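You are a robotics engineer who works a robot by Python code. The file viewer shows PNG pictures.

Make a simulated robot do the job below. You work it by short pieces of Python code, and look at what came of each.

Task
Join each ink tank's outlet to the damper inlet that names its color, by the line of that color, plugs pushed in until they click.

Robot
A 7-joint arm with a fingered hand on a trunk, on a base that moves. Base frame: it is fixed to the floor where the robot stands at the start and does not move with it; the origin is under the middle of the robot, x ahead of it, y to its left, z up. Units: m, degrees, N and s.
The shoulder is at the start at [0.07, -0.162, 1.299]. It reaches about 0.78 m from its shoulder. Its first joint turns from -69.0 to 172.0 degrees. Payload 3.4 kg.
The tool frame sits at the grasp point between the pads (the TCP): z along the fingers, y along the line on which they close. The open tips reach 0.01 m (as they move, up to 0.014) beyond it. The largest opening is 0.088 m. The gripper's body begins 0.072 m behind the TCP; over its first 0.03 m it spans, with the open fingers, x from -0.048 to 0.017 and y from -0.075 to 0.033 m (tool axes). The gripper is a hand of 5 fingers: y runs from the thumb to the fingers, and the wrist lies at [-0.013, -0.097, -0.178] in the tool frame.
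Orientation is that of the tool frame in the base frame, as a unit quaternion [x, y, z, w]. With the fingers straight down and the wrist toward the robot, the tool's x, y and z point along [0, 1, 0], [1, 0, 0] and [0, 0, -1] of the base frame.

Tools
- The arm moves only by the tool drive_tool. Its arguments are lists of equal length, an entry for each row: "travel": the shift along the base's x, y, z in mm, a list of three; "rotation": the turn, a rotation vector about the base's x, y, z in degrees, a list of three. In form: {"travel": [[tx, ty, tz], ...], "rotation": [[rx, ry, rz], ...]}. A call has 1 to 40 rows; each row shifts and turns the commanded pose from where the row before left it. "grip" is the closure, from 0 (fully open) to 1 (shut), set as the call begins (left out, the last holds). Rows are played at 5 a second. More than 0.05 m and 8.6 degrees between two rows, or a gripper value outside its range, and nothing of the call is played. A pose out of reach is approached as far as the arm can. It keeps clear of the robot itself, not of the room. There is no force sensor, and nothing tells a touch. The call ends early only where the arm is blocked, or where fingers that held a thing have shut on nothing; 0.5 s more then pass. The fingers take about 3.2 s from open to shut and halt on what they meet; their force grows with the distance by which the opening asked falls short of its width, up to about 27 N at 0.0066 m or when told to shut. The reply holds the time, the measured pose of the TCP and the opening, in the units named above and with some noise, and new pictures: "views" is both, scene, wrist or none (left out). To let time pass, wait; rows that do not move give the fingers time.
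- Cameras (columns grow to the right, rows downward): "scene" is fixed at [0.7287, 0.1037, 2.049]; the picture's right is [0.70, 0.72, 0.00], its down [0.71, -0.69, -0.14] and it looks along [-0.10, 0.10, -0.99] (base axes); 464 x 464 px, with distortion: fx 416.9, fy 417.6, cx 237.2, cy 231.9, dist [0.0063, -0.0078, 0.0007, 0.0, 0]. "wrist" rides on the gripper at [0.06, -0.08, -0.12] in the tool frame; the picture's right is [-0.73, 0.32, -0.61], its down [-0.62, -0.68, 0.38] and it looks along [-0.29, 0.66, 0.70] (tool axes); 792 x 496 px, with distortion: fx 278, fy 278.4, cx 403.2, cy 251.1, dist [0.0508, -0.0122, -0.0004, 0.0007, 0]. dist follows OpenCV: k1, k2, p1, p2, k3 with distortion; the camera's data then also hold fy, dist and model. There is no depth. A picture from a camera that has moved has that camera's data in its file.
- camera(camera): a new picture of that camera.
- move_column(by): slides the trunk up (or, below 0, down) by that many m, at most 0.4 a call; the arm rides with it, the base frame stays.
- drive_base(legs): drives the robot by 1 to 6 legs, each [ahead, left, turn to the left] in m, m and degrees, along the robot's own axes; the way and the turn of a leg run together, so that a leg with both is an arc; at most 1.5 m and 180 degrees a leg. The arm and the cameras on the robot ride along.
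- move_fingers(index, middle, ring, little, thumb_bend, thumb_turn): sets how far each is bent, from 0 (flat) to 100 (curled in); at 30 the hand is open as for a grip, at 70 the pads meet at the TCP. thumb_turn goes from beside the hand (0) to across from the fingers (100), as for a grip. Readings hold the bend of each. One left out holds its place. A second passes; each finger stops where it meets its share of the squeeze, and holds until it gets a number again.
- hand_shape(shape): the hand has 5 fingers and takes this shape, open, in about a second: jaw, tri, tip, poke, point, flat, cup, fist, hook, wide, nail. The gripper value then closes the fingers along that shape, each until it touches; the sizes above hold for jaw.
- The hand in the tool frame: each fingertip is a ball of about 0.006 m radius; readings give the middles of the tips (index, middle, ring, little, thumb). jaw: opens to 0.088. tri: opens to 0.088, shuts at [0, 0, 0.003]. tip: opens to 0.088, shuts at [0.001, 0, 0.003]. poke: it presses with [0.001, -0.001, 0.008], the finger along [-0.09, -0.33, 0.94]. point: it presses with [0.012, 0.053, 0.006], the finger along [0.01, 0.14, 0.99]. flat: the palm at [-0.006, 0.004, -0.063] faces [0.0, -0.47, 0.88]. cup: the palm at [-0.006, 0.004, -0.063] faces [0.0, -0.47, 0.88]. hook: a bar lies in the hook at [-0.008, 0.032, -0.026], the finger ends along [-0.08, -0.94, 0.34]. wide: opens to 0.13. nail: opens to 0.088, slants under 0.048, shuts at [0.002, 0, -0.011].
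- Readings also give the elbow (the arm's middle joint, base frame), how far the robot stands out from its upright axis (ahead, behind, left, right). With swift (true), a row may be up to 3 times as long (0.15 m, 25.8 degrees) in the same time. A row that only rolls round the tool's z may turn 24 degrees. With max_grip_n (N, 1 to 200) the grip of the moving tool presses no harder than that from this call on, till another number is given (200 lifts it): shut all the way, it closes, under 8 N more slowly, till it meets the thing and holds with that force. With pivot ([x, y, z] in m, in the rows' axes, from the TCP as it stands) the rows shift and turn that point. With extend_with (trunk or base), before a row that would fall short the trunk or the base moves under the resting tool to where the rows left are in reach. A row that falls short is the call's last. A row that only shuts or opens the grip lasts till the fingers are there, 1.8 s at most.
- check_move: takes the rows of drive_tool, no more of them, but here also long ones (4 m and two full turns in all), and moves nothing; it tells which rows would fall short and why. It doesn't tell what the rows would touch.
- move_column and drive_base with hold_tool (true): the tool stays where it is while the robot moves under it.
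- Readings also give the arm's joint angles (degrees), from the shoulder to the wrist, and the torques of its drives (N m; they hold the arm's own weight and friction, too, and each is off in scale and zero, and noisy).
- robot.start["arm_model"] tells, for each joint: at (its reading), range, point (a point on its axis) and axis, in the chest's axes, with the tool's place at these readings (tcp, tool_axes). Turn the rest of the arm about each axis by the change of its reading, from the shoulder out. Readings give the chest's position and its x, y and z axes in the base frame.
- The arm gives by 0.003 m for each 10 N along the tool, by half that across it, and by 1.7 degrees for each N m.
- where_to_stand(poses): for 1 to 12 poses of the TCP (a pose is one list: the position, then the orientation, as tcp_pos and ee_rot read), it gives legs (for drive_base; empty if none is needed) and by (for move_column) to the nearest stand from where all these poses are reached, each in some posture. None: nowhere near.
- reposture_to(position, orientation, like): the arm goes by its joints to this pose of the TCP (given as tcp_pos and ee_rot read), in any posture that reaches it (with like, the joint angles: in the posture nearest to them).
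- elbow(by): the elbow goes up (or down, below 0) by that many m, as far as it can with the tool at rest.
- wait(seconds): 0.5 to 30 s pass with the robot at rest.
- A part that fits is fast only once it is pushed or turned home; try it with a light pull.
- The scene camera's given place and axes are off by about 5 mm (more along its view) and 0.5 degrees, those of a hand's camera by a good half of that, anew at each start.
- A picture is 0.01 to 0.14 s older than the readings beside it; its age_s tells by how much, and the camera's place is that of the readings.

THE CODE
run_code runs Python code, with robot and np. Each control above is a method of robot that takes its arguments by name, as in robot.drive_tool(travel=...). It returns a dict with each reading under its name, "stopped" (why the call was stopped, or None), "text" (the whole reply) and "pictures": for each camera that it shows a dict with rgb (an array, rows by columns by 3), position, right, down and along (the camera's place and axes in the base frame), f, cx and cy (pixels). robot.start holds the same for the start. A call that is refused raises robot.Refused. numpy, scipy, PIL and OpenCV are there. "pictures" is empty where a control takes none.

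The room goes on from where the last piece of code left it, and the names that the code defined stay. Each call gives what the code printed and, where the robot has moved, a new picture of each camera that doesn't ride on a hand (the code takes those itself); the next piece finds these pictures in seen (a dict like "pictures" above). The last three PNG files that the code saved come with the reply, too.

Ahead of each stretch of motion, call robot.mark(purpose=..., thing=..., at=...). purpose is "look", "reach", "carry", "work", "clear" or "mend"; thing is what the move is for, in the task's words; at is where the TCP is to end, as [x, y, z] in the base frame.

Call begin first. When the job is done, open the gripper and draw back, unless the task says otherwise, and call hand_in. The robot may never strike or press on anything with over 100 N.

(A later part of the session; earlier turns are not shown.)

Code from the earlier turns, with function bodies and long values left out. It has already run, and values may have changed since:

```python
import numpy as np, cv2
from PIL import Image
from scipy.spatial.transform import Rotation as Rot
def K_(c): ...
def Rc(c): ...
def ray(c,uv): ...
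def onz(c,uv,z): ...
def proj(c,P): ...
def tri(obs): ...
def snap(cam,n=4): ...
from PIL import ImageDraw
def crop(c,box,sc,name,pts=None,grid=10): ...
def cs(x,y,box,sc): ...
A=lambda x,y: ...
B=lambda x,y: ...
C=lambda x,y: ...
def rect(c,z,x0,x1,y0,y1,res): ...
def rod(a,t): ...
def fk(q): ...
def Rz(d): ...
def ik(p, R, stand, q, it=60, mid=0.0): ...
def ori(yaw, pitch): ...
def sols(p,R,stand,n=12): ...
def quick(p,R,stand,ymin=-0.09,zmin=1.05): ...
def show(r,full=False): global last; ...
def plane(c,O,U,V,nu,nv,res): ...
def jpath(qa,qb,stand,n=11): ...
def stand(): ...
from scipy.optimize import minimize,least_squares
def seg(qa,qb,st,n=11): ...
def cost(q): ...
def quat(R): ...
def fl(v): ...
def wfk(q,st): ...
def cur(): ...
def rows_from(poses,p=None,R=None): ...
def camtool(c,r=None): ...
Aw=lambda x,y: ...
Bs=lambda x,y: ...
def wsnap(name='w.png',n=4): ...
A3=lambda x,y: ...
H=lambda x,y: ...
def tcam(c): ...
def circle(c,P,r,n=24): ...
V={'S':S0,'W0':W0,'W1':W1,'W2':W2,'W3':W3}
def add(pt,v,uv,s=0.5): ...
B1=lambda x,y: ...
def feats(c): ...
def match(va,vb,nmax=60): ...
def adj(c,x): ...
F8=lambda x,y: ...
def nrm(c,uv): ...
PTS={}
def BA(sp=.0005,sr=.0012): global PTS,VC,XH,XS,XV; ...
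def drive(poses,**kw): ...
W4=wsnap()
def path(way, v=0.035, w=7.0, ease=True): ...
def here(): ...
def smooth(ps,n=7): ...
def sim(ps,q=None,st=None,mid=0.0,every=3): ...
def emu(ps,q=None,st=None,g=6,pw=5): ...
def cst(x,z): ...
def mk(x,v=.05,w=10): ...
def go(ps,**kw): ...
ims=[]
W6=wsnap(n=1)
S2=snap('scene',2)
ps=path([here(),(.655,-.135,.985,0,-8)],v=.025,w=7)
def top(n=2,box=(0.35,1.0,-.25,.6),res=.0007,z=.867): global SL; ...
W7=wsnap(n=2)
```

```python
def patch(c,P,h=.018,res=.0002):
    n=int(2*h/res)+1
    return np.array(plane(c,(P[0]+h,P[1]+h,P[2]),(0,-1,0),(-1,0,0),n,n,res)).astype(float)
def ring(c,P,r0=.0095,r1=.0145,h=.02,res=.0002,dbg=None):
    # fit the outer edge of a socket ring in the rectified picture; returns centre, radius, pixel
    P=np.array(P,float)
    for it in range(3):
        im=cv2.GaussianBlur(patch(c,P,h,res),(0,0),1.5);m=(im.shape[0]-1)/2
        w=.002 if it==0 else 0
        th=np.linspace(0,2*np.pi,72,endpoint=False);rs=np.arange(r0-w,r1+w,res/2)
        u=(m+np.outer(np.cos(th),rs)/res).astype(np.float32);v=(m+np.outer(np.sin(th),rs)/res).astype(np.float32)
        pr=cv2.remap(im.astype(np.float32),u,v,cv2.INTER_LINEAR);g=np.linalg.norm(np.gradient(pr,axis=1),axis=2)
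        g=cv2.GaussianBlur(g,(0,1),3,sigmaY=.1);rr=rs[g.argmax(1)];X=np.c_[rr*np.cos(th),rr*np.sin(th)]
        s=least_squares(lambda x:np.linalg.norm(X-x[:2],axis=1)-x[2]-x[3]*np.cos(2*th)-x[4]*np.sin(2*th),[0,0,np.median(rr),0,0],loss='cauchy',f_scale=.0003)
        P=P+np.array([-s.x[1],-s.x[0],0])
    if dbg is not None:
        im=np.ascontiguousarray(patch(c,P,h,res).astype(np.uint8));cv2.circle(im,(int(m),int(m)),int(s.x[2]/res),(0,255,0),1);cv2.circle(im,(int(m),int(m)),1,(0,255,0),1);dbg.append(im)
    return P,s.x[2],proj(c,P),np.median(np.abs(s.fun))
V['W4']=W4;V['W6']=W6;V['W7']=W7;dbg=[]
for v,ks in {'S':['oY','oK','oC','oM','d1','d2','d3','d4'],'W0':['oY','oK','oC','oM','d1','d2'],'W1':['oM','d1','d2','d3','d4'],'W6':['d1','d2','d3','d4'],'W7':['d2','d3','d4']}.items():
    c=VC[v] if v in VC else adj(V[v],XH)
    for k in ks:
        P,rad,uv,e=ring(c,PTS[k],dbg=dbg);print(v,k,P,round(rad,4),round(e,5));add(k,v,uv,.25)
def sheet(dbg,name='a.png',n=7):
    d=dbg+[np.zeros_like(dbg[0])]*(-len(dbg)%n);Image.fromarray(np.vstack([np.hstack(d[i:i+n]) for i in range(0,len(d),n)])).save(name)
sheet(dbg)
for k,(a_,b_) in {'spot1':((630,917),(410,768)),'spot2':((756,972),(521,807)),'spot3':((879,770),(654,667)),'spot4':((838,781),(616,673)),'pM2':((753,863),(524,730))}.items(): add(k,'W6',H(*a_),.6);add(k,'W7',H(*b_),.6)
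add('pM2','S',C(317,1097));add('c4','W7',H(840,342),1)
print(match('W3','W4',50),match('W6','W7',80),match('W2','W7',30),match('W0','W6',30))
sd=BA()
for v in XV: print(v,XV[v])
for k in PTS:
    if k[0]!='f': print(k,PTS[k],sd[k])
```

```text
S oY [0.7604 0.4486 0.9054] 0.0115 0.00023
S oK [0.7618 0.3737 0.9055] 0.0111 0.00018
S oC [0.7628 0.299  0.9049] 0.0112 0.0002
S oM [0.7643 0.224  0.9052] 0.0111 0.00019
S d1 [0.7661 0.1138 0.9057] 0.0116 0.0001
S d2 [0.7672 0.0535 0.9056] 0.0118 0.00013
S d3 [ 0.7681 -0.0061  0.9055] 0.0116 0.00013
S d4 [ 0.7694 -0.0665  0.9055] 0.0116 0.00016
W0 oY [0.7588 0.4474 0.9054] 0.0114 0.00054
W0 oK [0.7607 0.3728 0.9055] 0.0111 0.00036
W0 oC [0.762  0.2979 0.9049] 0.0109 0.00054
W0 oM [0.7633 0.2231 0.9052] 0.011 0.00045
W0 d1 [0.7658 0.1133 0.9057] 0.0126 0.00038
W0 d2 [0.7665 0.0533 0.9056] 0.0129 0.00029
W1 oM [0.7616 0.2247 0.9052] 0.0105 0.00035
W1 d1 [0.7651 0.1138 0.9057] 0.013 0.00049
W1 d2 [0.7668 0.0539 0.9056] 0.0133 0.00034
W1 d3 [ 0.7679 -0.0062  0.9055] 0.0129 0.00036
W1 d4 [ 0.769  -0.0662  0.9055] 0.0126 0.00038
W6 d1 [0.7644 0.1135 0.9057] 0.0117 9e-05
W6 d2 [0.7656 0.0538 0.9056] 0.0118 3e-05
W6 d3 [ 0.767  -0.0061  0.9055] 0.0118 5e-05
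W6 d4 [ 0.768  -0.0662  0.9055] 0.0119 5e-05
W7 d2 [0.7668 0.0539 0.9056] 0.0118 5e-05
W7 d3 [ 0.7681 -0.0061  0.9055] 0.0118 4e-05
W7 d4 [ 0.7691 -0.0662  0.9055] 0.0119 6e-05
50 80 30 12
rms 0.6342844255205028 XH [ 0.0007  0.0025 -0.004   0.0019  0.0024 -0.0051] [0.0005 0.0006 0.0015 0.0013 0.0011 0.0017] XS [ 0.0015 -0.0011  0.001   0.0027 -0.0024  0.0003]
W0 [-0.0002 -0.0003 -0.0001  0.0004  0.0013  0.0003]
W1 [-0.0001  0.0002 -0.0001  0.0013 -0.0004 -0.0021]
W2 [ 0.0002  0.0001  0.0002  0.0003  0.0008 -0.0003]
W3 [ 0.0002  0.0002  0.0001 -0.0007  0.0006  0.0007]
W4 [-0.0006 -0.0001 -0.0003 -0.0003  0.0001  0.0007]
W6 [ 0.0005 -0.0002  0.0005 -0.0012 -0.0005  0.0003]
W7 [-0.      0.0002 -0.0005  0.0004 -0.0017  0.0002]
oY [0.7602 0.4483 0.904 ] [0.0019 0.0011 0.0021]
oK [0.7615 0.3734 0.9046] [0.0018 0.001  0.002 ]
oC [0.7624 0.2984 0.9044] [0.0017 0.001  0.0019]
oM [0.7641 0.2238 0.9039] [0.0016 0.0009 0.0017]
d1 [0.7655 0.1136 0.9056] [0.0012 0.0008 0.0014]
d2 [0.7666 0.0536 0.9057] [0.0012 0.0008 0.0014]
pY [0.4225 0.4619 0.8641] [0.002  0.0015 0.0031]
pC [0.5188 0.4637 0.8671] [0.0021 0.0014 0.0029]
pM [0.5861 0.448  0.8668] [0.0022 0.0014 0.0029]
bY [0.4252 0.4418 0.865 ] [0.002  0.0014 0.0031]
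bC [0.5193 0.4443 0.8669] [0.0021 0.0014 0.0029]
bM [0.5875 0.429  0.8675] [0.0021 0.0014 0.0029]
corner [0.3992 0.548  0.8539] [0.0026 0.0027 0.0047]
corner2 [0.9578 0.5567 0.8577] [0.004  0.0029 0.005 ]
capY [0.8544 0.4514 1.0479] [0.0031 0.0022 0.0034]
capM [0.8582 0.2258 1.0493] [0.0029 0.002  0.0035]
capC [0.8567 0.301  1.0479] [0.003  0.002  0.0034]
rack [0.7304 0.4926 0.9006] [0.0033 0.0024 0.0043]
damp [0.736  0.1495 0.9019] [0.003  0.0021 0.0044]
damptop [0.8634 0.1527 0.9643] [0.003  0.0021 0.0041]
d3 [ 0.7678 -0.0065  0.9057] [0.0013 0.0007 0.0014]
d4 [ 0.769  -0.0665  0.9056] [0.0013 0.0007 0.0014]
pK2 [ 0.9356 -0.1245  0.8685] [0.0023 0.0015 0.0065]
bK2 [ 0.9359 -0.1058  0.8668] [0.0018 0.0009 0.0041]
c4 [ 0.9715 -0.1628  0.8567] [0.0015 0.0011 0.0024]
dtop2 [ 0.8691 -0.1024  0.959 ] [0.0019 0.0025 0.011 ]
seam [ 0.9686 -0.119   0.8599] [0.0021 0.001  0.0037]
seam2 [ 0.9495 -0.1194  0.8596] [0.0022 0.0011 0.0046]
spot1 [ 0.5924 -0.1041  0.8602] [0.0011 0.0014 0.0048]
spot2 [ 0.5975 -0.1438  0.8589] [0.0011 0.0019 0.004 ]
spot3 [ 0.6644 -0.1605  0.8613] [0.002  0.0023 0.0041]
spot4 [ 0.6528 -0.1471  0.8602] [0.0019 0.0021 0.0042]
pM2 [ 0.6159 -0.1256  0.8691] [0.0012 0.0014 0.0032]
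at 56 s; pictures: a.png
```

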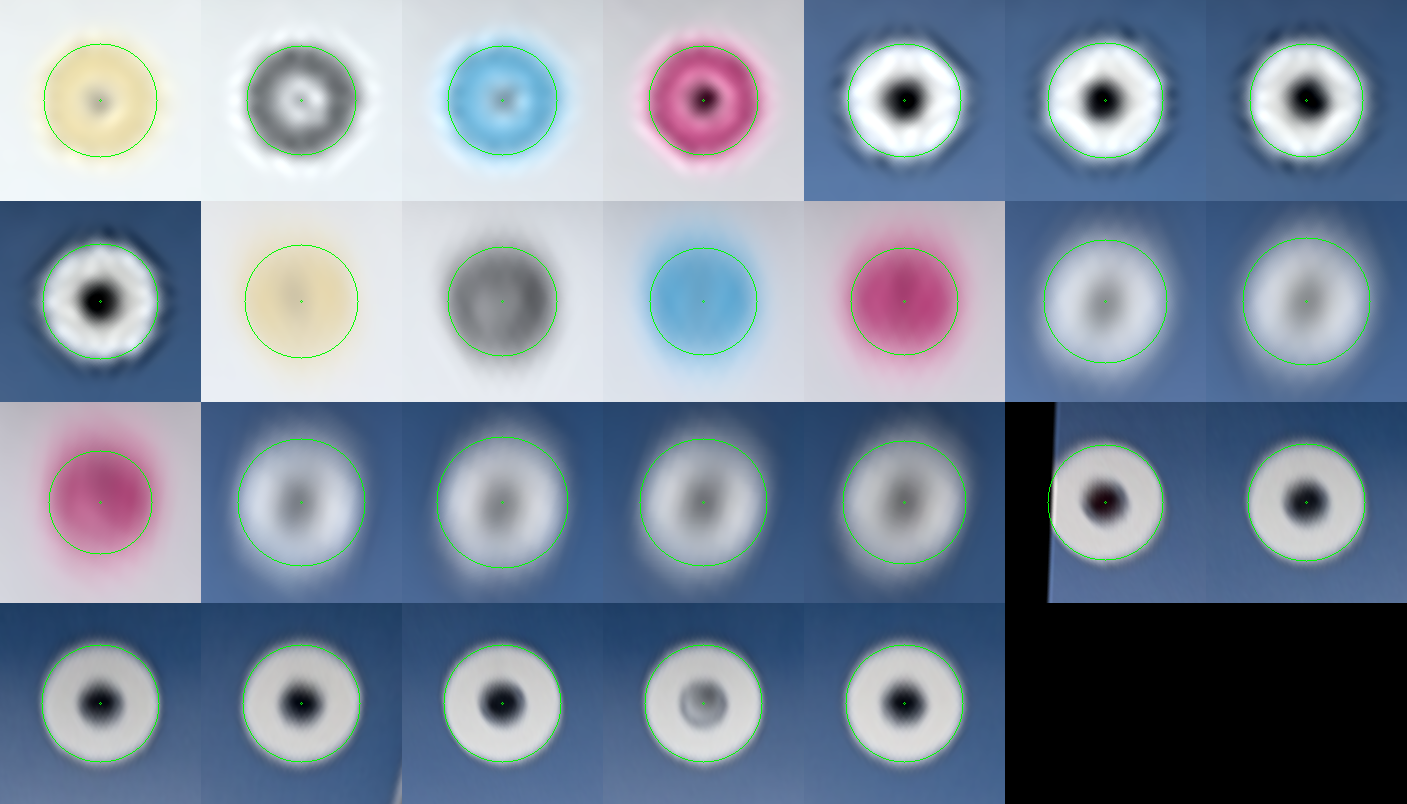

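```python
robot.mark(purpose='carry',thing='black line, to the front of the damper',at=[0.67,-0.132,0.873])
r=go(path([here(),(.668,-.132,.90,0,6),(.67,-.132,.873,0,8)],v=.025,w=6))
robot.mark(purpose='clear',thing='black line',at=[0.66,-0.11,0.95])
r=robot.drive_tool(travel=[[0,0,0]],rotation=[[0,0,0]],grip=0.58);show(r)
W8=wsnap(n=1)
ps=path([here(),(.668,-.128,.92,0,8),(.64,0.0,.98,0,10),(.60,.3,.98,0,16),(.586,.43,.935,0,20)],v=.045,w=7)
print(len(ps),robot.check_move(**rows_from(ps))['text'])
```

```text
{'stopped': None, 'time_s': 57.4, 'tcp_pos': [0.6718, -0.131, 0.8725], 'finger_gap': 0.0109, 'joint angles': [123.6, 139.2, -132.7, 60.0, 107.8, -31.1, -36.8], 'elbow': [0.3631, -0.0739, 1.1761], 'chest position': [0.1406, 0.2455, 1.3137]}
{'stopped': None, 'time_s': 59.0, 'tcp_pos': [0.672, -0.1312, 0.8728], 'finger_gap': 0.0372, 'joint angles': [123.6, 139.2, -132.8, 60.1, 107.7, -31.0, -36.6], 'elbow': [0.3631, -0.0739, 1.1761], 'chest position': [0.1406, 0.2454, 1.3137]}
17 every row is in reach
fingertips at the last pose, as now bent (base frame): [[0.609, 0.437, 0.933], [0.609, 0.424, 0.929], [0.579, 0.393, 0.972], [0.579, 0.382, 0.973], [0.56, 0.43, 0.932]]
at 59 s; pictures: scene, w.png
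```

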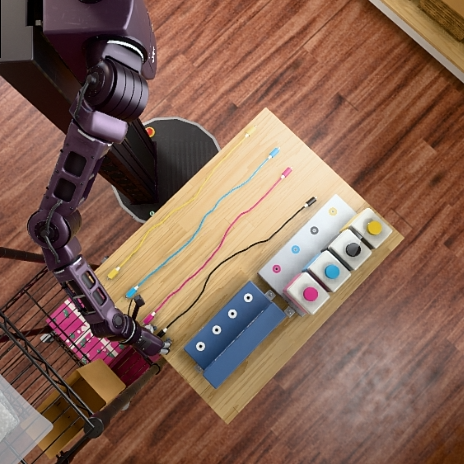

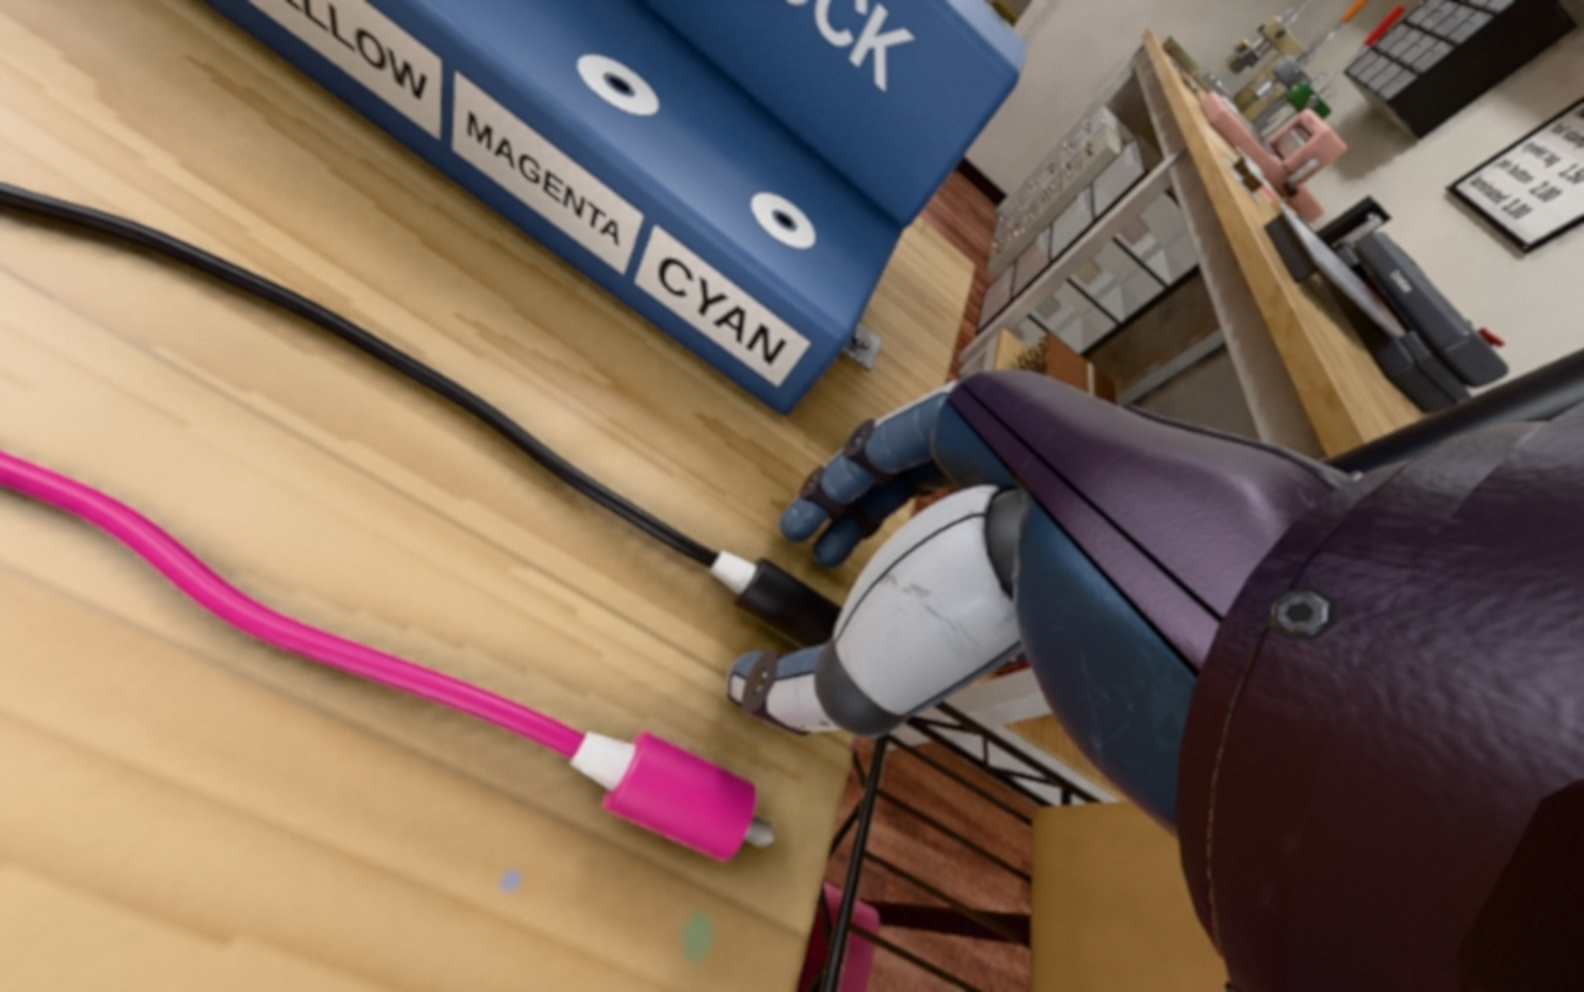

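```python
def frame(ax):
    ax=np.array(ax,float)/np.linalg.norm(ax);u=np.cross(ax,[.3,.5,.81]);u/=np.linalg.norm(u);return ax,u,np.cross(ax,u)
DIM=dict(r=.007,L=.028,pin=.009,rp=.0022,boot=.011)
def hulls(c,P,ax,D=None):
    D=D or DIM;ax,u,v=frame(ax);t=np.linspace(0,2*np.pi,32,endpoint=False);Cc=np.outer(np.cos(t),u)+np.outer(np.sin(t),v);h=D['L']/2
    out=[]
    for part in ([(-h,D['r']),(h,D['r'])],[(h,D['rp']),(h+D['pin']-.002,D['rp']),(h+D['pin'],D['rp']*.5)],[(-h,.0052),(-h-D['boot'],.0035)]):
        X=np.vstack([np.array(P)+s*ax+r*Cc for s,r in part]);out.append(cv2.convexHull(proj(c,X).astype(np.float32))[:,0].astype(float))
    return out
def overlay(c,polys,ctr,hw=45,sc=10,name='b.png',pts=None,gain=1):
    x0,y0=int(ctr[0]-hw),int(ctr[1]-hw);cc=dict(c)
    if gain!=1: cc['rgb']=(255*(c['rgb']/255.)**(1/gain)).astype(np.uint8)
    im=crop(cc,(x0,y0,x0+2*hw,y0+2*hw),sc,name,pts=pts);d=ImageDraw.Draw(im)
    for h in polys:
        q=(np.array(h)-[x0,y0]+.5)*sc;d.line([tuple(p) for p in q]+[tuple(q[0])],fill=(0,255,0))
    im.save(name)
c8=adj(W8,XH);P=onz(c8,H(683,796),.867);print(P)
overlay(c8,hulls(c8,P,(.03,-1,0)),proj(c8,P),60,9)
seq=[((.586,.445,.872),ori(0,20)),((.62,.4,.98),ori(15,-10)),((.764,.224,.96),ori(50,-70)),((.764,.224,.92),ori(50,-70)),((.68,.25,.96),ori(50,-60)),((.52,.45,.93),ori(0,20)),((.52,.46,.872),ori(0,20)),((.6,.4,.98),ori(15,-10)),((.764,.3,.92),ori(50,-70))]
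print(robot.check_move(**rows_from(ps+seq))['text'])
```

```text
[ 0.6161 -0.1272  0.867 ]
would fall short: row 20, 21, 22, 23, 24, 26 (row 20: joint 3, 6 at its end (1 is at the shoulder); short by 0.172 m and 52.0 degrees; another posture of the arm reaches the last pose; with extend_with the robot looks for a place from which the rows are in reach)
fingertips at the last pose, as now bent (base frame): [[0.779, 0.317, 0.911], [0.783, 0.314, 0.924], [0.73, 0.319, 0.955], [0.729, 0.32, 0.966], [0.749, 0.279, 0.918]]
at 59 s; pictures: scene, b.png
```

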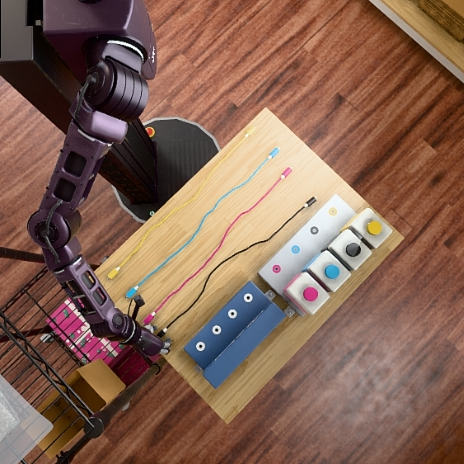

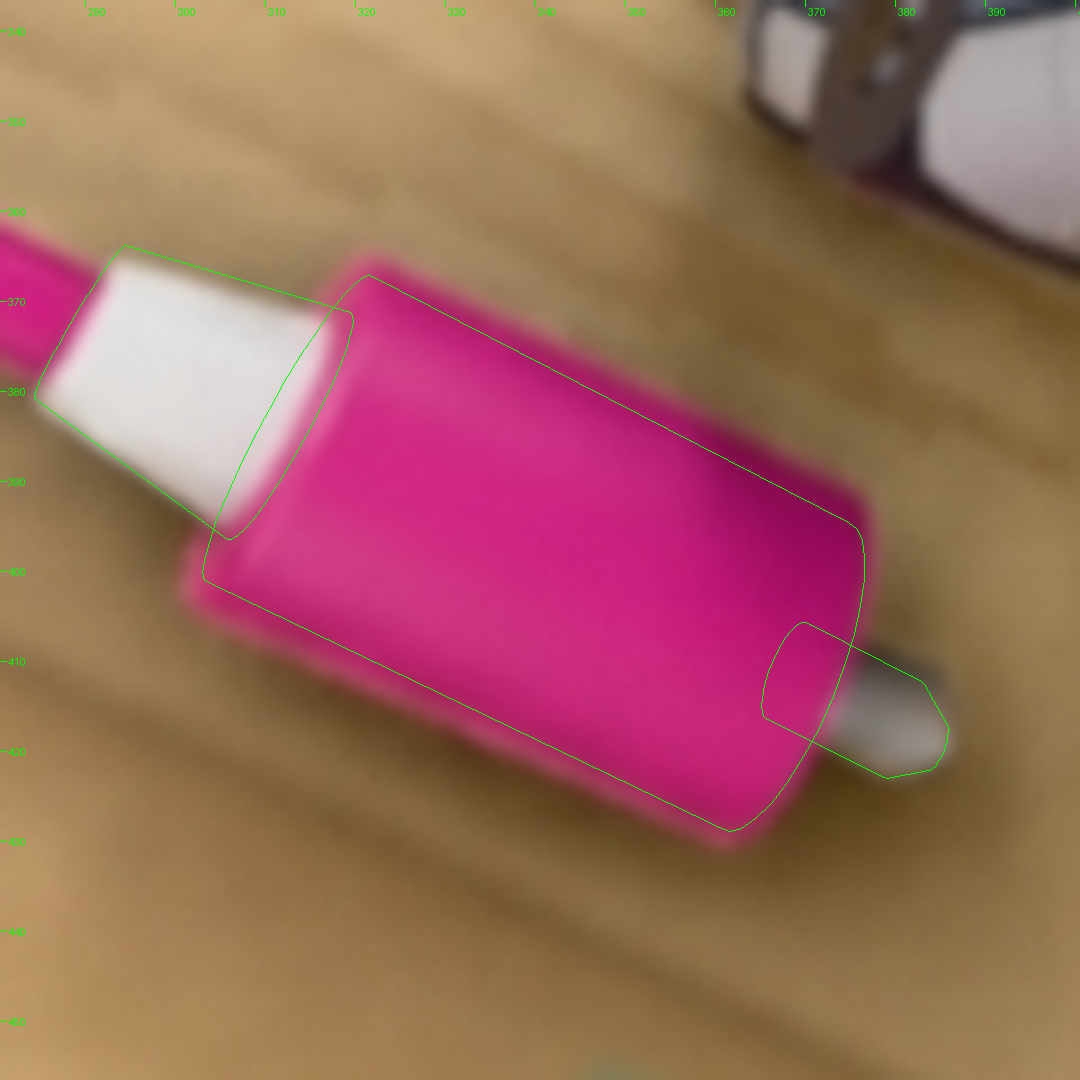

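```python
DIM=dict(r=.0078,L=.029,pin=.0088,rp=.0024,boot=.010)
robot.mark(purpose='reach',thing='left plug of the magenta line',at=[0.586,0.444,0.872])
ps=path([here(),(.67,-.128,.92,0,8),(.655,0.0,.965,0,10),(.625,.24,.975,0,16)],v=.045,w=7)
r=go(ps)
W9=wsnap(n=3)
st=stand();qn=np.array(last['joint angles'])
for seed in ([15,10,-25,100,-15,-65,70],[30,18,-50,105,-30,-55,65],[45,25,-70,105,-45,-50,65]):
    q,e,pts=ik((.586,.435,.95),ori(0,20),st,seed);print(q,e,pts[3],seg(qn,q,st)[:5])
jpath(qn,q,st,6)
```

```text
{'stopped': None, 'time_s': 62.4, 'tcp_pos': [0.6229, 0.2402, 0.9744], 'finger_gap': 0.0372, 'joint angles': [102.3, 104.9, -146.6, 133.8, 7.5, -56.1, 119.8], 'elbow': [0.5025, -0.0411, 1.2808], 'chest position': [0.1427, 0.2463, 1.3176]}
[ -5.0716  12.8514  -2.8879 124.5859  -8.9614 -81.      62.8997] 0.012367458657858117 [0.3638 0.1535 1.0147] (np.float64(0.5573244976187582), np.float64(0.17353346029991903), np.float64(0.0), np.float64(-0.043773927014852415), np.float64(0.48254626603865286))
[ -3.2385  25.6837 -12.738  124.6719  -5.0141 -81.      77.7903] 0.02291893784251718 [0.4169 0.1219 1.0353] (np.float64(0.44921916774376225), np.float64(0.11135779357733913), np.float64(0.0), np.float64(-0.043773927014852415), np.float64(0.48254626603865286))
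[  5.8839  43.9719 -32.1741 124.7208   1.5418 -81.     100.6121] 0.027031446671436244 [0.4977 0.1008 1.0884] (np.float64(0.3217435726772547), np.float64(0.07268148989481427), np.float64(0.0), np.float64(-0.043773927014852415), np.float64(0.48254626603865286))
0.0 [0.63 0.24 0.98] E [ 0.51 -0.04  1.28] W [0.53 0.18 1.14] z [-0.   0.3 -1. ]
0.2 [0.66 0.29 1.  ] E [0.55 0.   1.3 ] W [0.55 0.22 1.16] z [ 0.1  0.2 -1. ]
0.4 [0.66 0.36 1.01] E [0.58 0.05 1.28] W [0.54 0.28 1.16] z [ 0.2  0.2 -1. ]
0.6 [0.62 0.44 1.  ] E [0.59 0.1  1.22] W [0.52 0.34 1.15] z [ 0.1  0.3 -0.9]
0.8 [0.59 0.47 0.99] E [0.56 0.11 1.15] W [0.49 0.37 1.13] z [ 0.   0.4 -0.9]
1.0 [0.58 0.45 0.96] E [0.5  0.1  1.09] W [0.49 0.36 1.11] z [-0.   0.4 -0.9]
at 62 s; pictures: scene, w.png
```

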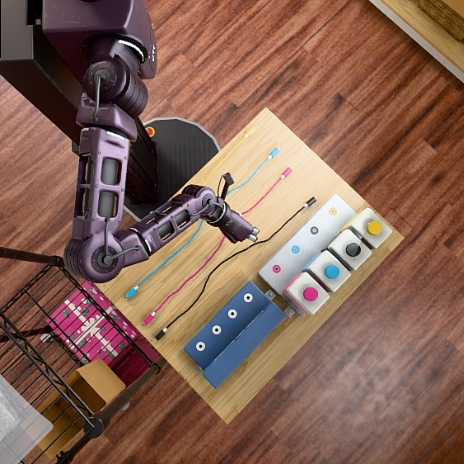

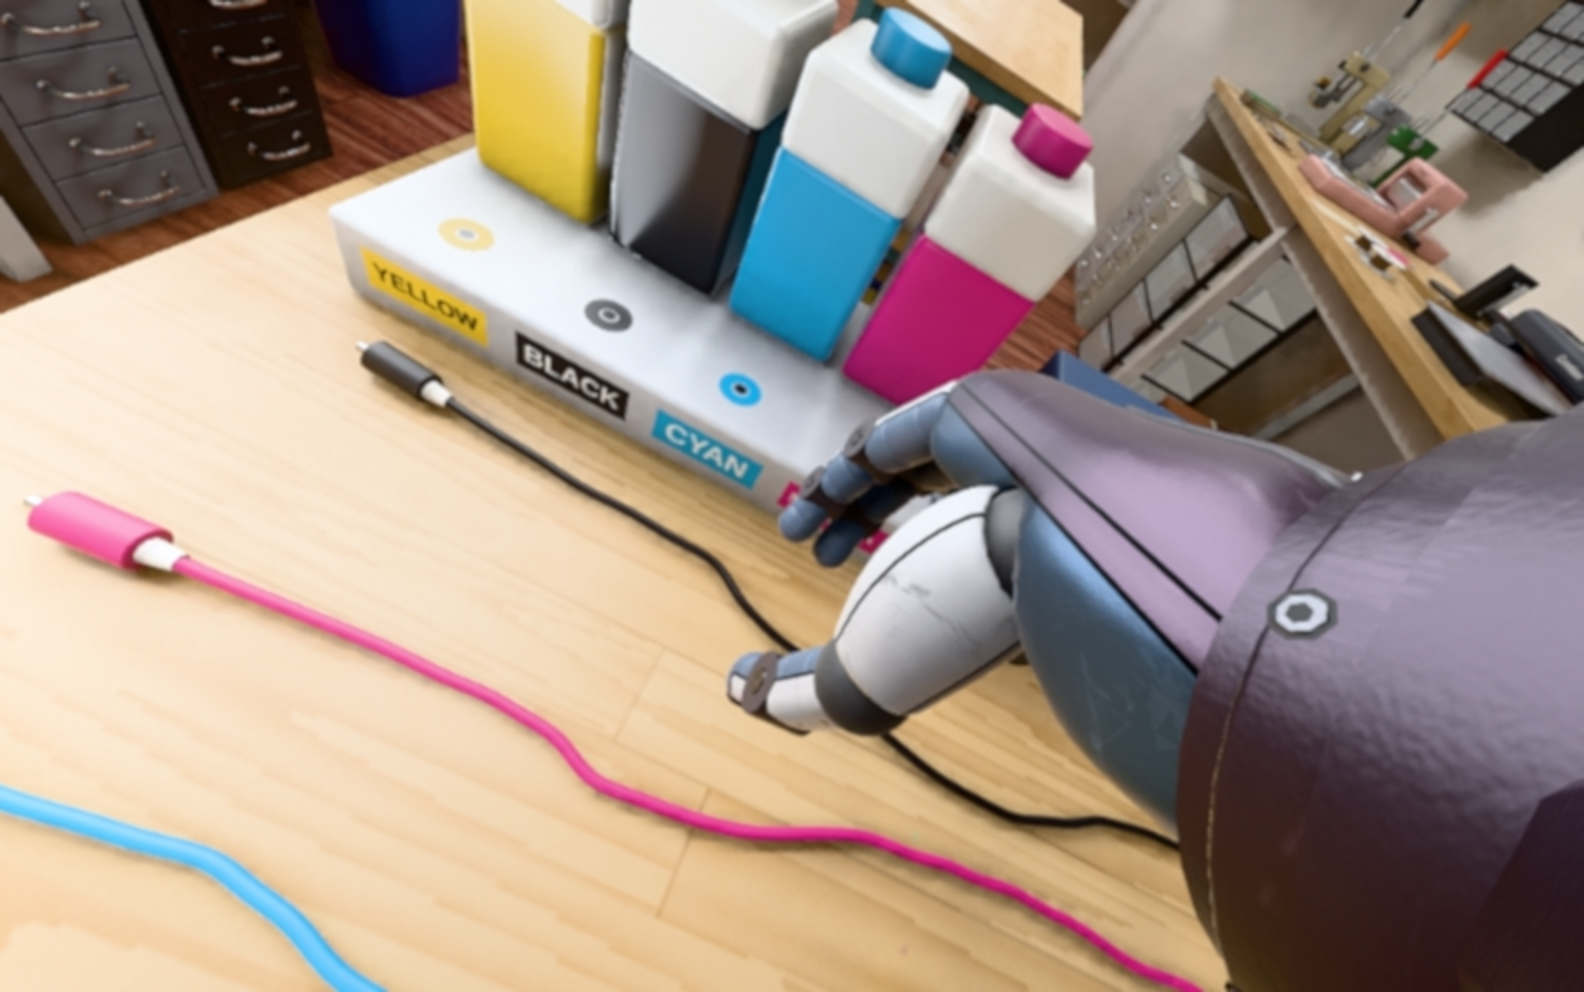

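```python
V['W8']=W8;V['W9']=W9;dbg=[]
for v,ks in {'W8':['d3','d4'],'W9':['oY','oK','oC']}.items():
    c=adj(V[v],XH)
    for k in ks:
        P,rad,uv,e=ring(c,np.r_[PTS[k][:2],.9055],dbg=dbg);print(v,k,P,round(rad,4),round(e,5));add(k,v,uv,.25)
sheet(dbg)
print(match('W6','W8',40),match('W0','W9',40))
sd=BA()
for k in 'oY oK oC oM d1 d2 d3 d4'.split(): print(k,PTS[k],sd[k])
c9=VC['W9'];P=onz(c9,H(100,528),.868);print(P,onz(VC['S'],C(1010,360),.868));overlay(c9,hulls(c9,P,(-.06,1,0)),proj(c9,P),50,9)
def swivel(p,R,st,q,n=9):
    # follow the self-motion by stepping joint 3
    for q3 in range(-140,41,20):
        s=least_squares(lambda x:(lambda a:np.r_[a[0]-p,.25*Rot.from_matrix(R@a[1].T).as_rotvec()])(wfk(np.insert(x,2,q3),st)),np.delete(q,2))
        q=np.insert(s.x,2,q3);print('   ',q.round(0),round(s.cost,5),(Rz(st[2])@fk(q)[2][3]+[st[0],st[1],st[3]]).round(2))
s2=(st[0],st[1],st[2],1.41)
print('pM');swivel(np.array((.586,.444,.872)),ori(0,20),s2,np.array([90,10,-140,90,0,-20,130.]))
print('oM');swivel(np.array((.764,.224,.925)),ori(50,-70),s2,np.array([70,50,-140,70,-60,-60,100.]))
```

```text
W8 d3 [ 0.7692 -0.0067  0.9055] 0.0119 6e-05
W8 d4 [ 0.7701 -0.0673  0.9055] 0.012 4e-05
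W9 oY [0.759  0.4491 0.9055] 0.0116 0.00011
W9 oK [0.7604 0.3738 0.9055] 0.0113 0.00011
W9 oC [0.7618 0.2985 0.9055] 0.011 0.00015
40 16
rms 0.6337067242736739 XH [ 0.0007  0.0026 -0.0037  0.002   0.0018 -0.0052] [0.0005 0.0006 0.0014 0.0012 0.0011 0.0015] XS [ 0.0011 -0.0004  0.0002  0.002  -0.0019  0.0024]
oY [0.7587 0.4478 0.9055] [0.0015 0.001  0.0016]
oK [0.7604 0.373  0.9053] [0.0015 0.0008 0.0016]
oC [0.7617 0.2979 0.9054] [0.0015 0.0007 0.0016]
oM [0.7634 0.2235 0.9044] [0.0014 0.0008 0.0016]
d1 [0.7654 0.1131 0.9057] [0.0012 0.0007 0.0013]
d2 [0.7665 0.0531 0.9058] [0.0012 0.0007 0.0013]
d3 [ 0.7677 -0.0069  0.9058] [0.0012 0.0007 0.0013]
d4 [ 0.7689 -0.0669  0.9057] [0.0012 0.0006 0.0013]
[0.5858 0.4478 0.868 ] [0.585 0.447 0.868]
pM
    [  63.   31. -140.   88.    6.  -62.  179.] 0.0 [0.57 0.28 1.27]
    [  52.   39. -120.   88.    1.  -63.  164.] 0.0 [0.57 0.23 1.24]
    [  40.   42. -100.   88.   -3.  -62.  151.] 0.0 [0.55 0.19 1.22]
    [ 27.  42. -80.  88.  -7. -61. 138.] 0.0 [0.53 0.17 1.19]
    [ 15.  39. -60.  88. -11. -59. 125.] 0.0 [0.5  0.14 1.17]
    [  4.  31. -40.  88. -15. -56. 110.] 0.0 [0.45 0.13 1.14]
    [ -3.  19. -20.  88. -18. -52.  91.] 0.0 [0.39 0.14 1.11]
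    [ -6.   4.   0.  88. -19. -46.  67.] 0.0 [0.32 0.18 1.1 ]
    [ -3. -12.  20.  88. -17. -40.  41.] 0.0 [0.27 0.24 1.1 ]
    [  4. -25.  40.  88. -10. -36.  13.] 0.0 [0.25 0.3  1.12]
oM
    [  54.   44. -140.   73.   -1.  -82.   90.] 0.0 [0.58 0.2  1.25]
    [  44.   50. -120.   73.  -12.  -80.   80.] 0.0 [0.57 0.16 1.24]
    [  33.   52. -100.   73.  -21.  -78.   71.] 0.0 [0.56 0.14 1.23]
    [ 22.  52. -80.  73. -29. -75.  64.] 0.0 [0.54 0.11 1.22]
    [ 11.  50. -60.  73. -37. -70.  56.] 0.0 [0.51 0.1  1.2 ]
    [  1.  44. -40.  73. -46. -63.  48.] 0.0 [0.48 0.09 1.18]
    [ -5.  35. -20.  73. -56. -54.  39.] 0.0 [0.44 0.09 1.15]
    [ -8.  23.   0.  73. -67. -42.  30.] 0.0 [0.4  0.11 1.13]
    [ -5.  10.  20.  73. -79. -27.  22.] 0.0 [0.36 0.15 1.11]
    [  1.  -1.  40.  73. -96. -11.  20.] 0.0 [0.34 0.21 1.1 ]
at 62 s; pictures: a.png, b.png
```

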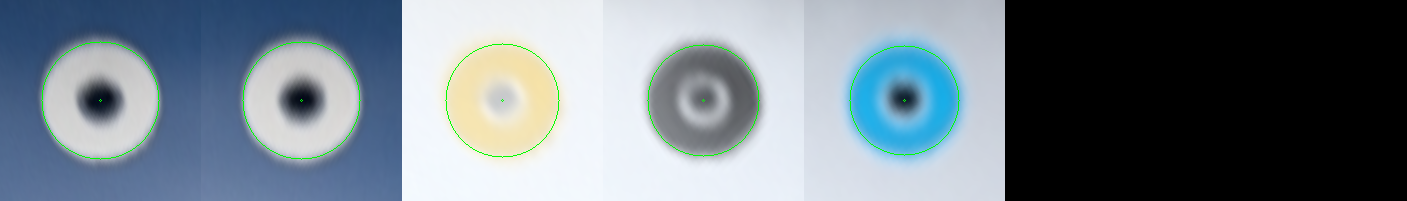

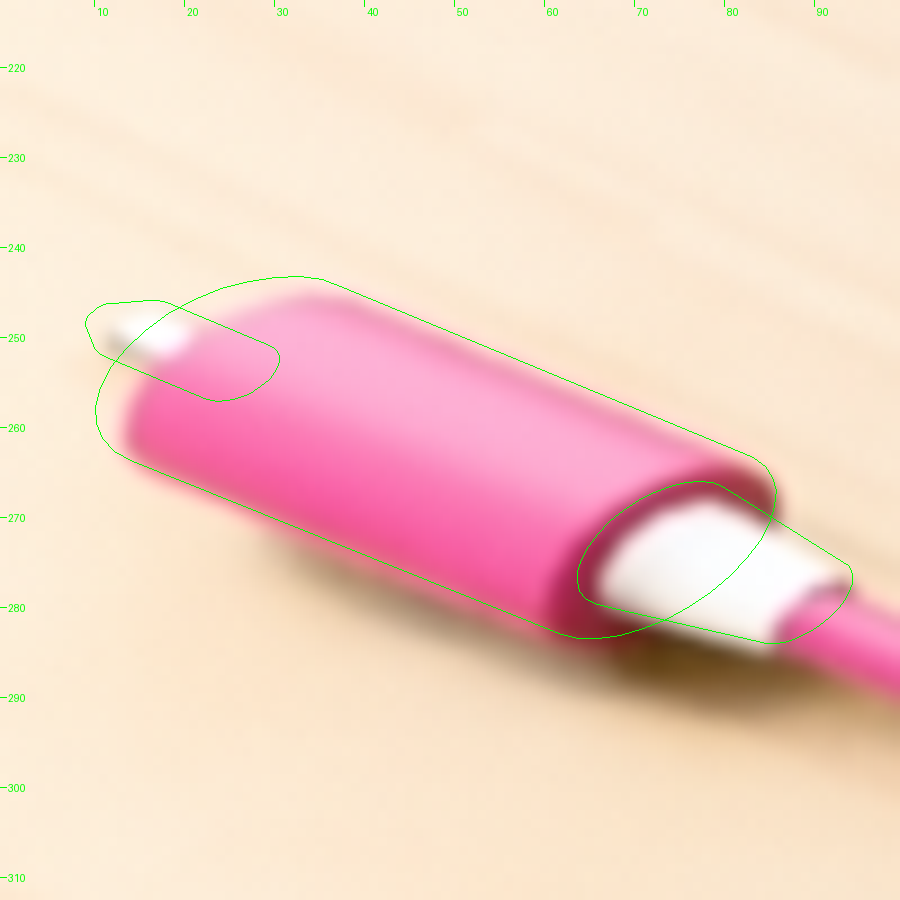

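```python
r=robot.move_column(by=0.09);show(r)
st=stand();ph=(.5855,.44,.94);Rh=ori(3.5,20)
q,e,pts=ik(ph,Rh,st,[-8,19,-20,108,-15,-62,91]);print(q,e,pts[3],seg(np.array(last['joint angles']),q,st)[:5])
r=robot.reposture_to(position=fl(ph),orientation=quat(Rh),like=fl(q));show(r)
W10=wsnap(n=3);c=adj(W10,XH);P=np.array([.5852,.4473,.868]);overlay(c,hulls(c,P,(-.06,1,0)),proj(c,P),45,10)
```

```text
{'stopped': None, 'time_s': 64.1, 'tcp_pos': [0.6245, 0.24, 1.0639], 'finger_gap': 0.0372, 'joint angles': [103.3, 105.1, -148.1, 133.5, 6.3, -55.7, 120.3], 'elbow': [0.5014, -0.0411, 1.3707], 'chest position': [0.1429, 0.2463, 1.4102]}
[ -5.2852  26.0995 -19.5366 105.0618  -9.6486 -62.8744  84.7183] 6.945278754577168e-05 [0.4093 0.114  1.1273] (np.float64(0.4878692598965798), np.float64(0.14700050042519774), np.float64(0.0), np.float64(-0.04421633226938329), np.float64(0.48251445328530435))
{'stopped': None, 'time_s': 68.4, 'tcp_pos': [0.5853, 0.44, 0.9407], 'finger_gap': 0.0372, 'joint angles': [-5.1, 27.1, -19.7, 105.7, -8.6, -63.5, 85.1], 'elbow': [0.4106, 0.1127, 1.1268], 'chest position': [0.1418, 0.2472, 1.4067]}
at 68 s; pictures: scene, w.png, b.png
```

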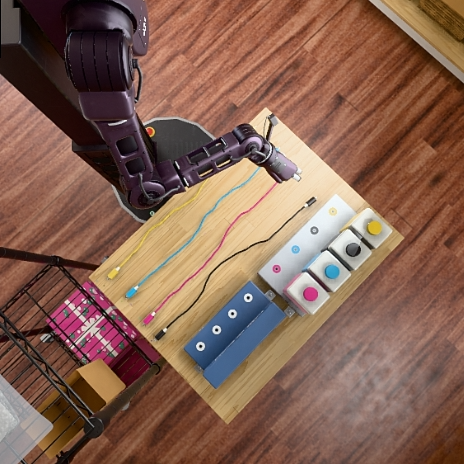

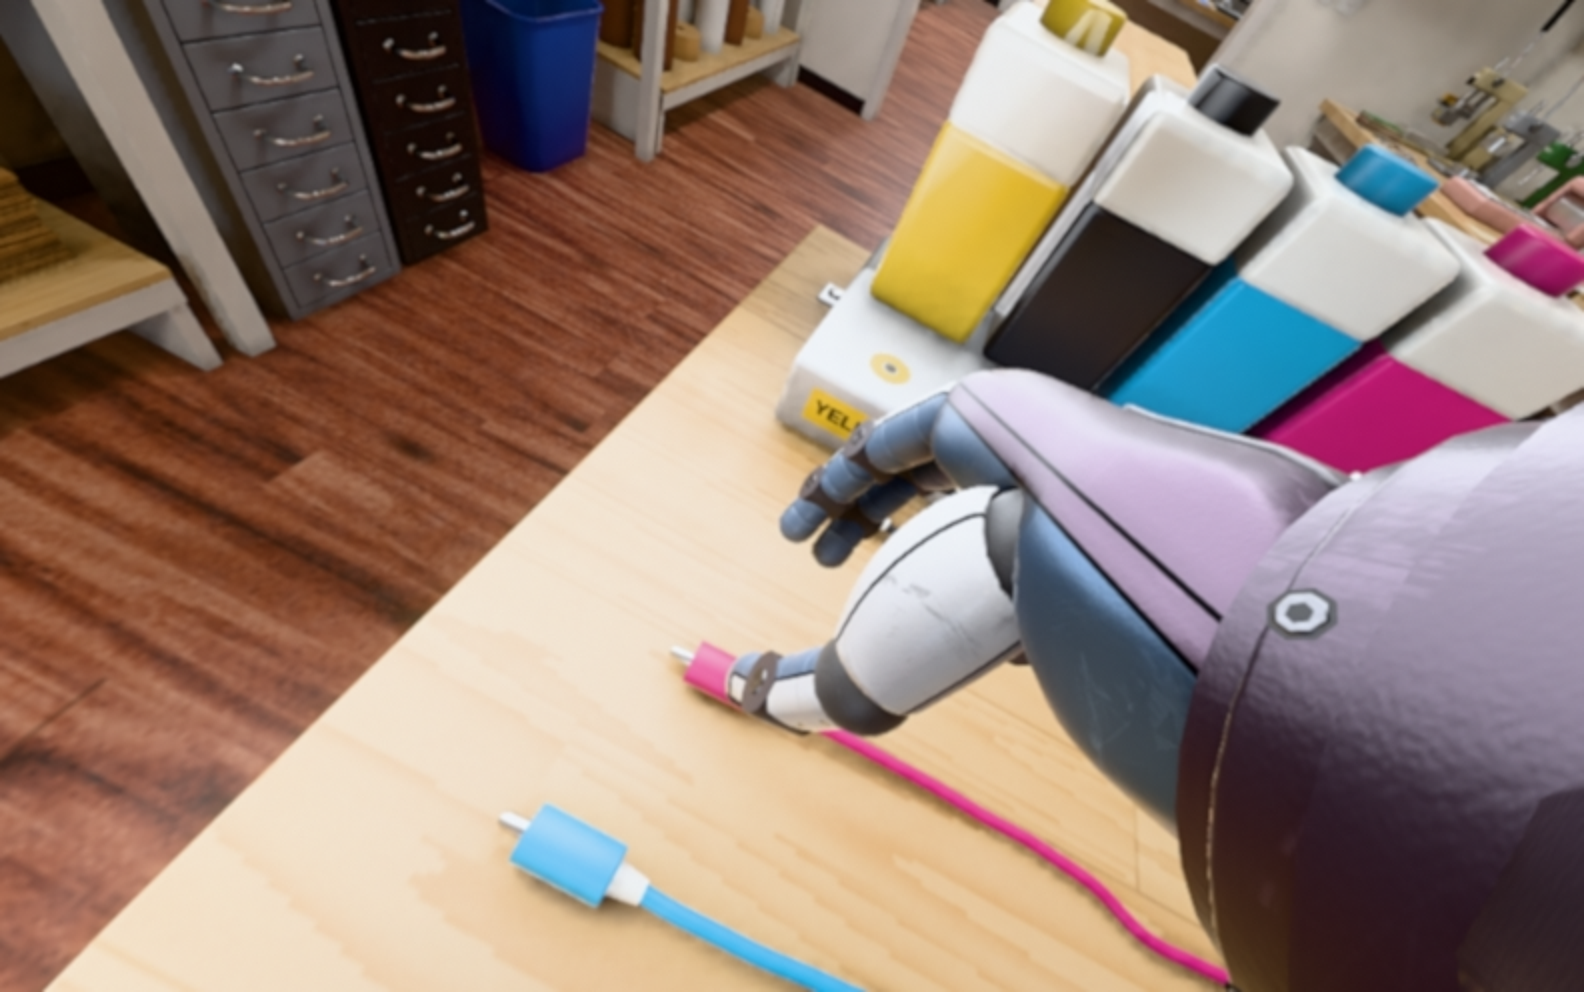

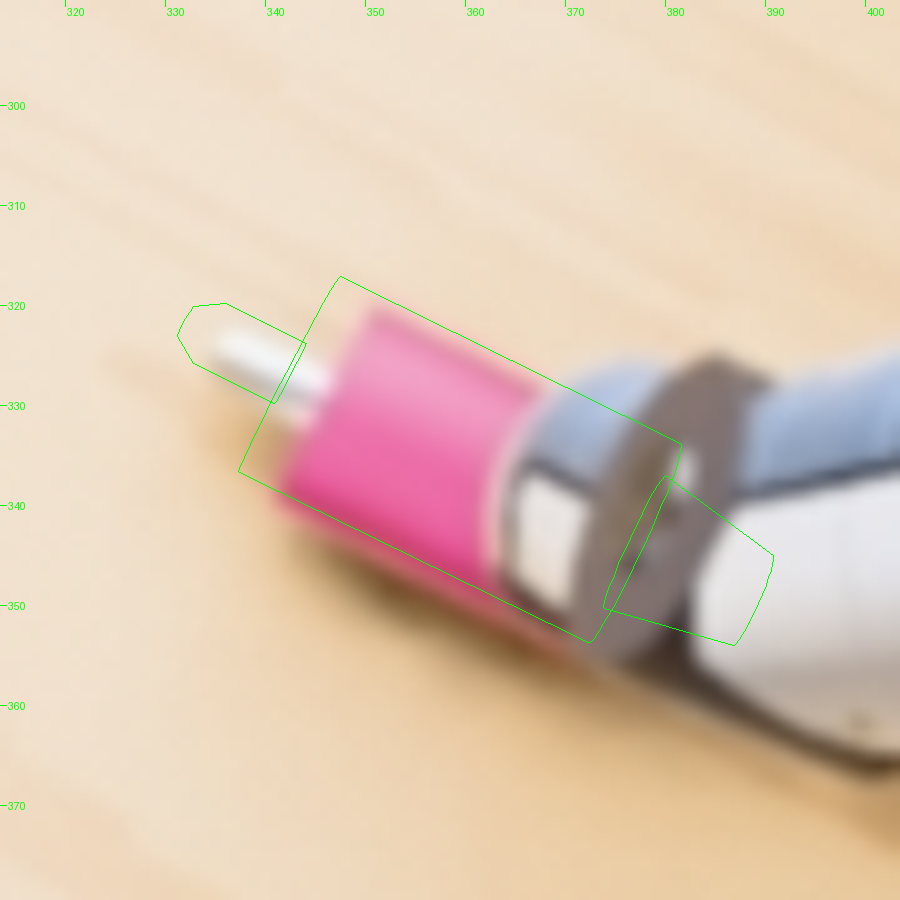

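```python
print(W10['position'],camtool(W10)[0])
W10=wsnap(None,n=3);print(W10['position'],camtool(W10));c=adj(W10,XH)
P,rad,uv,e=ring(c,PTS['oY']);print(P,PTS['oY'],rad,e)
V['W10']=W10;add('oY','W10',uv,.3);add('pC','W10',H(569,855),.5);add('corner2','W10',H(818,222),1);add('pM','W9',H(100,528),.7)
add('pinM','W10',(335,323.5),.7);add('pinM','W9',(12,249.5),1)
print(match('W9','W10',60),match('W0','W10',30),match('W1','W10',30))
sd=BA()
for v in XV: print(v,XV[v])
for k in 'oY oK oC oM d1 d2 d3 d4 pM pinM pC'.split(): print(k,PTS[k],sd[k])
c=VC['W10'];P=PTS['pinM']-np.array([-.06,1,0])*.0233;print(P);overlay(c,hulls(c,P,(-.06,1,0)),proj(c,P),45,10)
```

```text
[0.5053 0.4501 1.0732] [ 0.0593 -0.08   -0.1189]
[0.5053 0.4501 1.0732] (array([ 0.0593, -0.08  , -0.1189]), array([[-0.7256,  0.3236, -0.6073],
       [-0.6246, -0.68  ,  0.384 ],
       [-0.2887,  0.658 ,  0.6955]]))
[0.7572 0.4469 0.9055] [0.7587 0.4478 0.9055] 0.011326749200893153 0.00016010126076540016
40 30 30
rms 0.6023250026890168 XH [ 0.0006  0.0024 -0.0027  0.0031  0.0017 -0.0044] [0.0005 0.0005 0.0013 0.0011 0.0009 0.0012] XS [ 0.0013  0.0002  0.0011  0.0021 -0.0014  0.0034]
W0 [ 0.     -0.0002 -0.0003 -0.0001  0.002   0.    ]
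W1 [-0.0003  0.0004  0.0002  0.0018 -0.0002 -0.0025]
W2 [ 0.0001 -0.      0.0002  0.0001  0.0009 -0.0005]
W3 [ 0.0002  0.0002  0.0001 -0.0007  0.0007  0.0006]
W4 [-0.0006 -0.0001 -0.0003 -0.0003  0.0002  0.0007]
W6 [ 0.001  -0.0001  0.0001 -0.0007 -0.0002  0.0007]
W7 [ 0.0001  0.0003 -0.0007  0.0004 -0.0013  0.0003]
W8 [-0.0006 -0.0002  0.0003 -0.0009 -0.0001  0.    ]
W9 [ 0.      0.0004  0.0006 -0.0003 -0.0009  0.    ]
W10 [-0.0001 -0.0005 -0.0003  0.0011 -0.0008  0.0004]
oY [0.7586 0.447  0.9046] [0.0013 0.0007 0.0014]
oK [0.7604 0.3725 0.9045] [0.0014 0.0008 0.0015]
oC [0.7617 0.2975 0.9046] [0.0014 0.0007 0.0015]
oM [0.7636 0.223  0.9036] [0.0013 0.0007 0.0015]
d1 [0.7658 0.1126 0.9048] [0.0011 0.0007 0.0012]
d2 [0.7669 0.0527 0.905 ] [0.0011 0.0006 0.0012]
d3 [ 0.768  -0.0073  0.9051] [0.0011 0.0006 0.0012]
d4 [ 0.7693 -0.0672  0.905 ] [0.0012 0.0006 0.0012]
pM [0.5861 0.4468 0.8673] [0.0012 0.0012 0.0019]
pinM [0.5839 0.4679 0.8685] [0.0012 0.0009 0.0017]
pC [0.5165 0.4601 0.8705] [0.0011 0.0007 0.002 ]
[0.5853 0.4446 0.8685]
at 68 s; pictures: b.png
```

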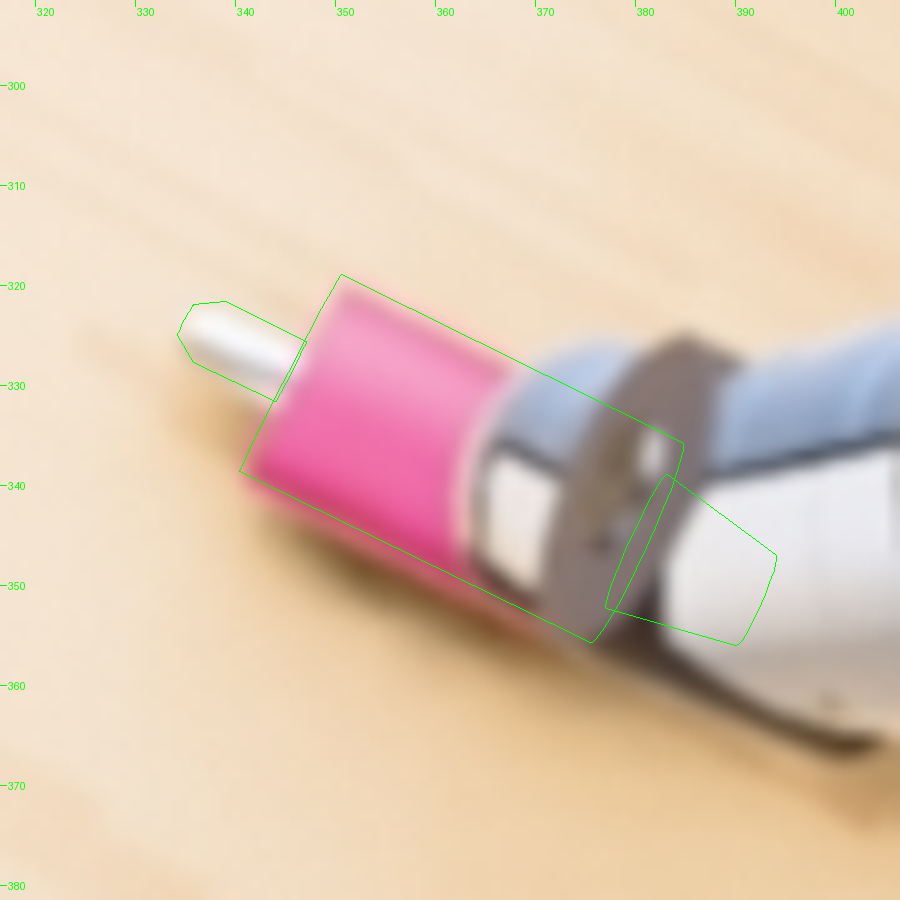

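```python
robot.mark(purpose='reach',thing='left plug of the magenta line',at=[0.5853,0.4398,0.871])
r=go(path([here(),(.5853,.4398,.871,3.5,20)],v=.025))
def grip(g,**kw):
    r=robot.drive_tool(travel=[[0,0,0]],rotation=[[0,0,0]],grip=g,**kw);show(r);print(r['fingertips'],r['joint torques']);return r
r=grip(1.0,max_grip_n=22)
W11=wsnap(n=3)
def TC(c): return adj(tcam(c),XH)
AXT=np.array([np.cos(np.radians(20)),0,np.sin(np.radians(20))]);DN=np.array([-AXT[2],0,AXT[0]])
ct=TC(W11);P=.005*AXT+.003*DN;overlay(ct,hulls(ct,P,AXT),proj(ct,P),55,9)
```

```text
{'stopped': None, 'time_s': 69.9, 'tcp_pos': [0.586, 0.4402, 0.8726], 'finger_gap': 0.0374, 'joint angles': [-4.0, 21.8, -20.4, 88.7, -16.1, -49.2, 88.6], 'elbow': [0.3917, 0.1348, 1.1173], 'chest position': [0.14, 0.2482, 1.4078]}
{'stopped': None, 'time_s': 72.9, 'tcp_pos': [0.5866, 0.4402, 0.8709], 'finger_gap': 0.0088, 'joint angles': [-4.0, 21.9, -20.4, 88.8, -15.7, -49.4, 88.4], 'elbow': [0.3917, 0.1348, 1.1173], 'chest position': [0.1405, 0.248, 1.4077]}
[[0.0059, 0.0085, 0.0026], [-0.0036, 0.0088, 0.0035], [-0.0207, -0.0062, -0.0514], [-0.0304, -0.0068, -0.0561], [0.0014, -0.0137, 0.0022]] [2.99, 2.73, 1.05, 3.3, 0.25, 0.06, -0.21]
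at 73 s; pictures: scene, w.png, b.png
```

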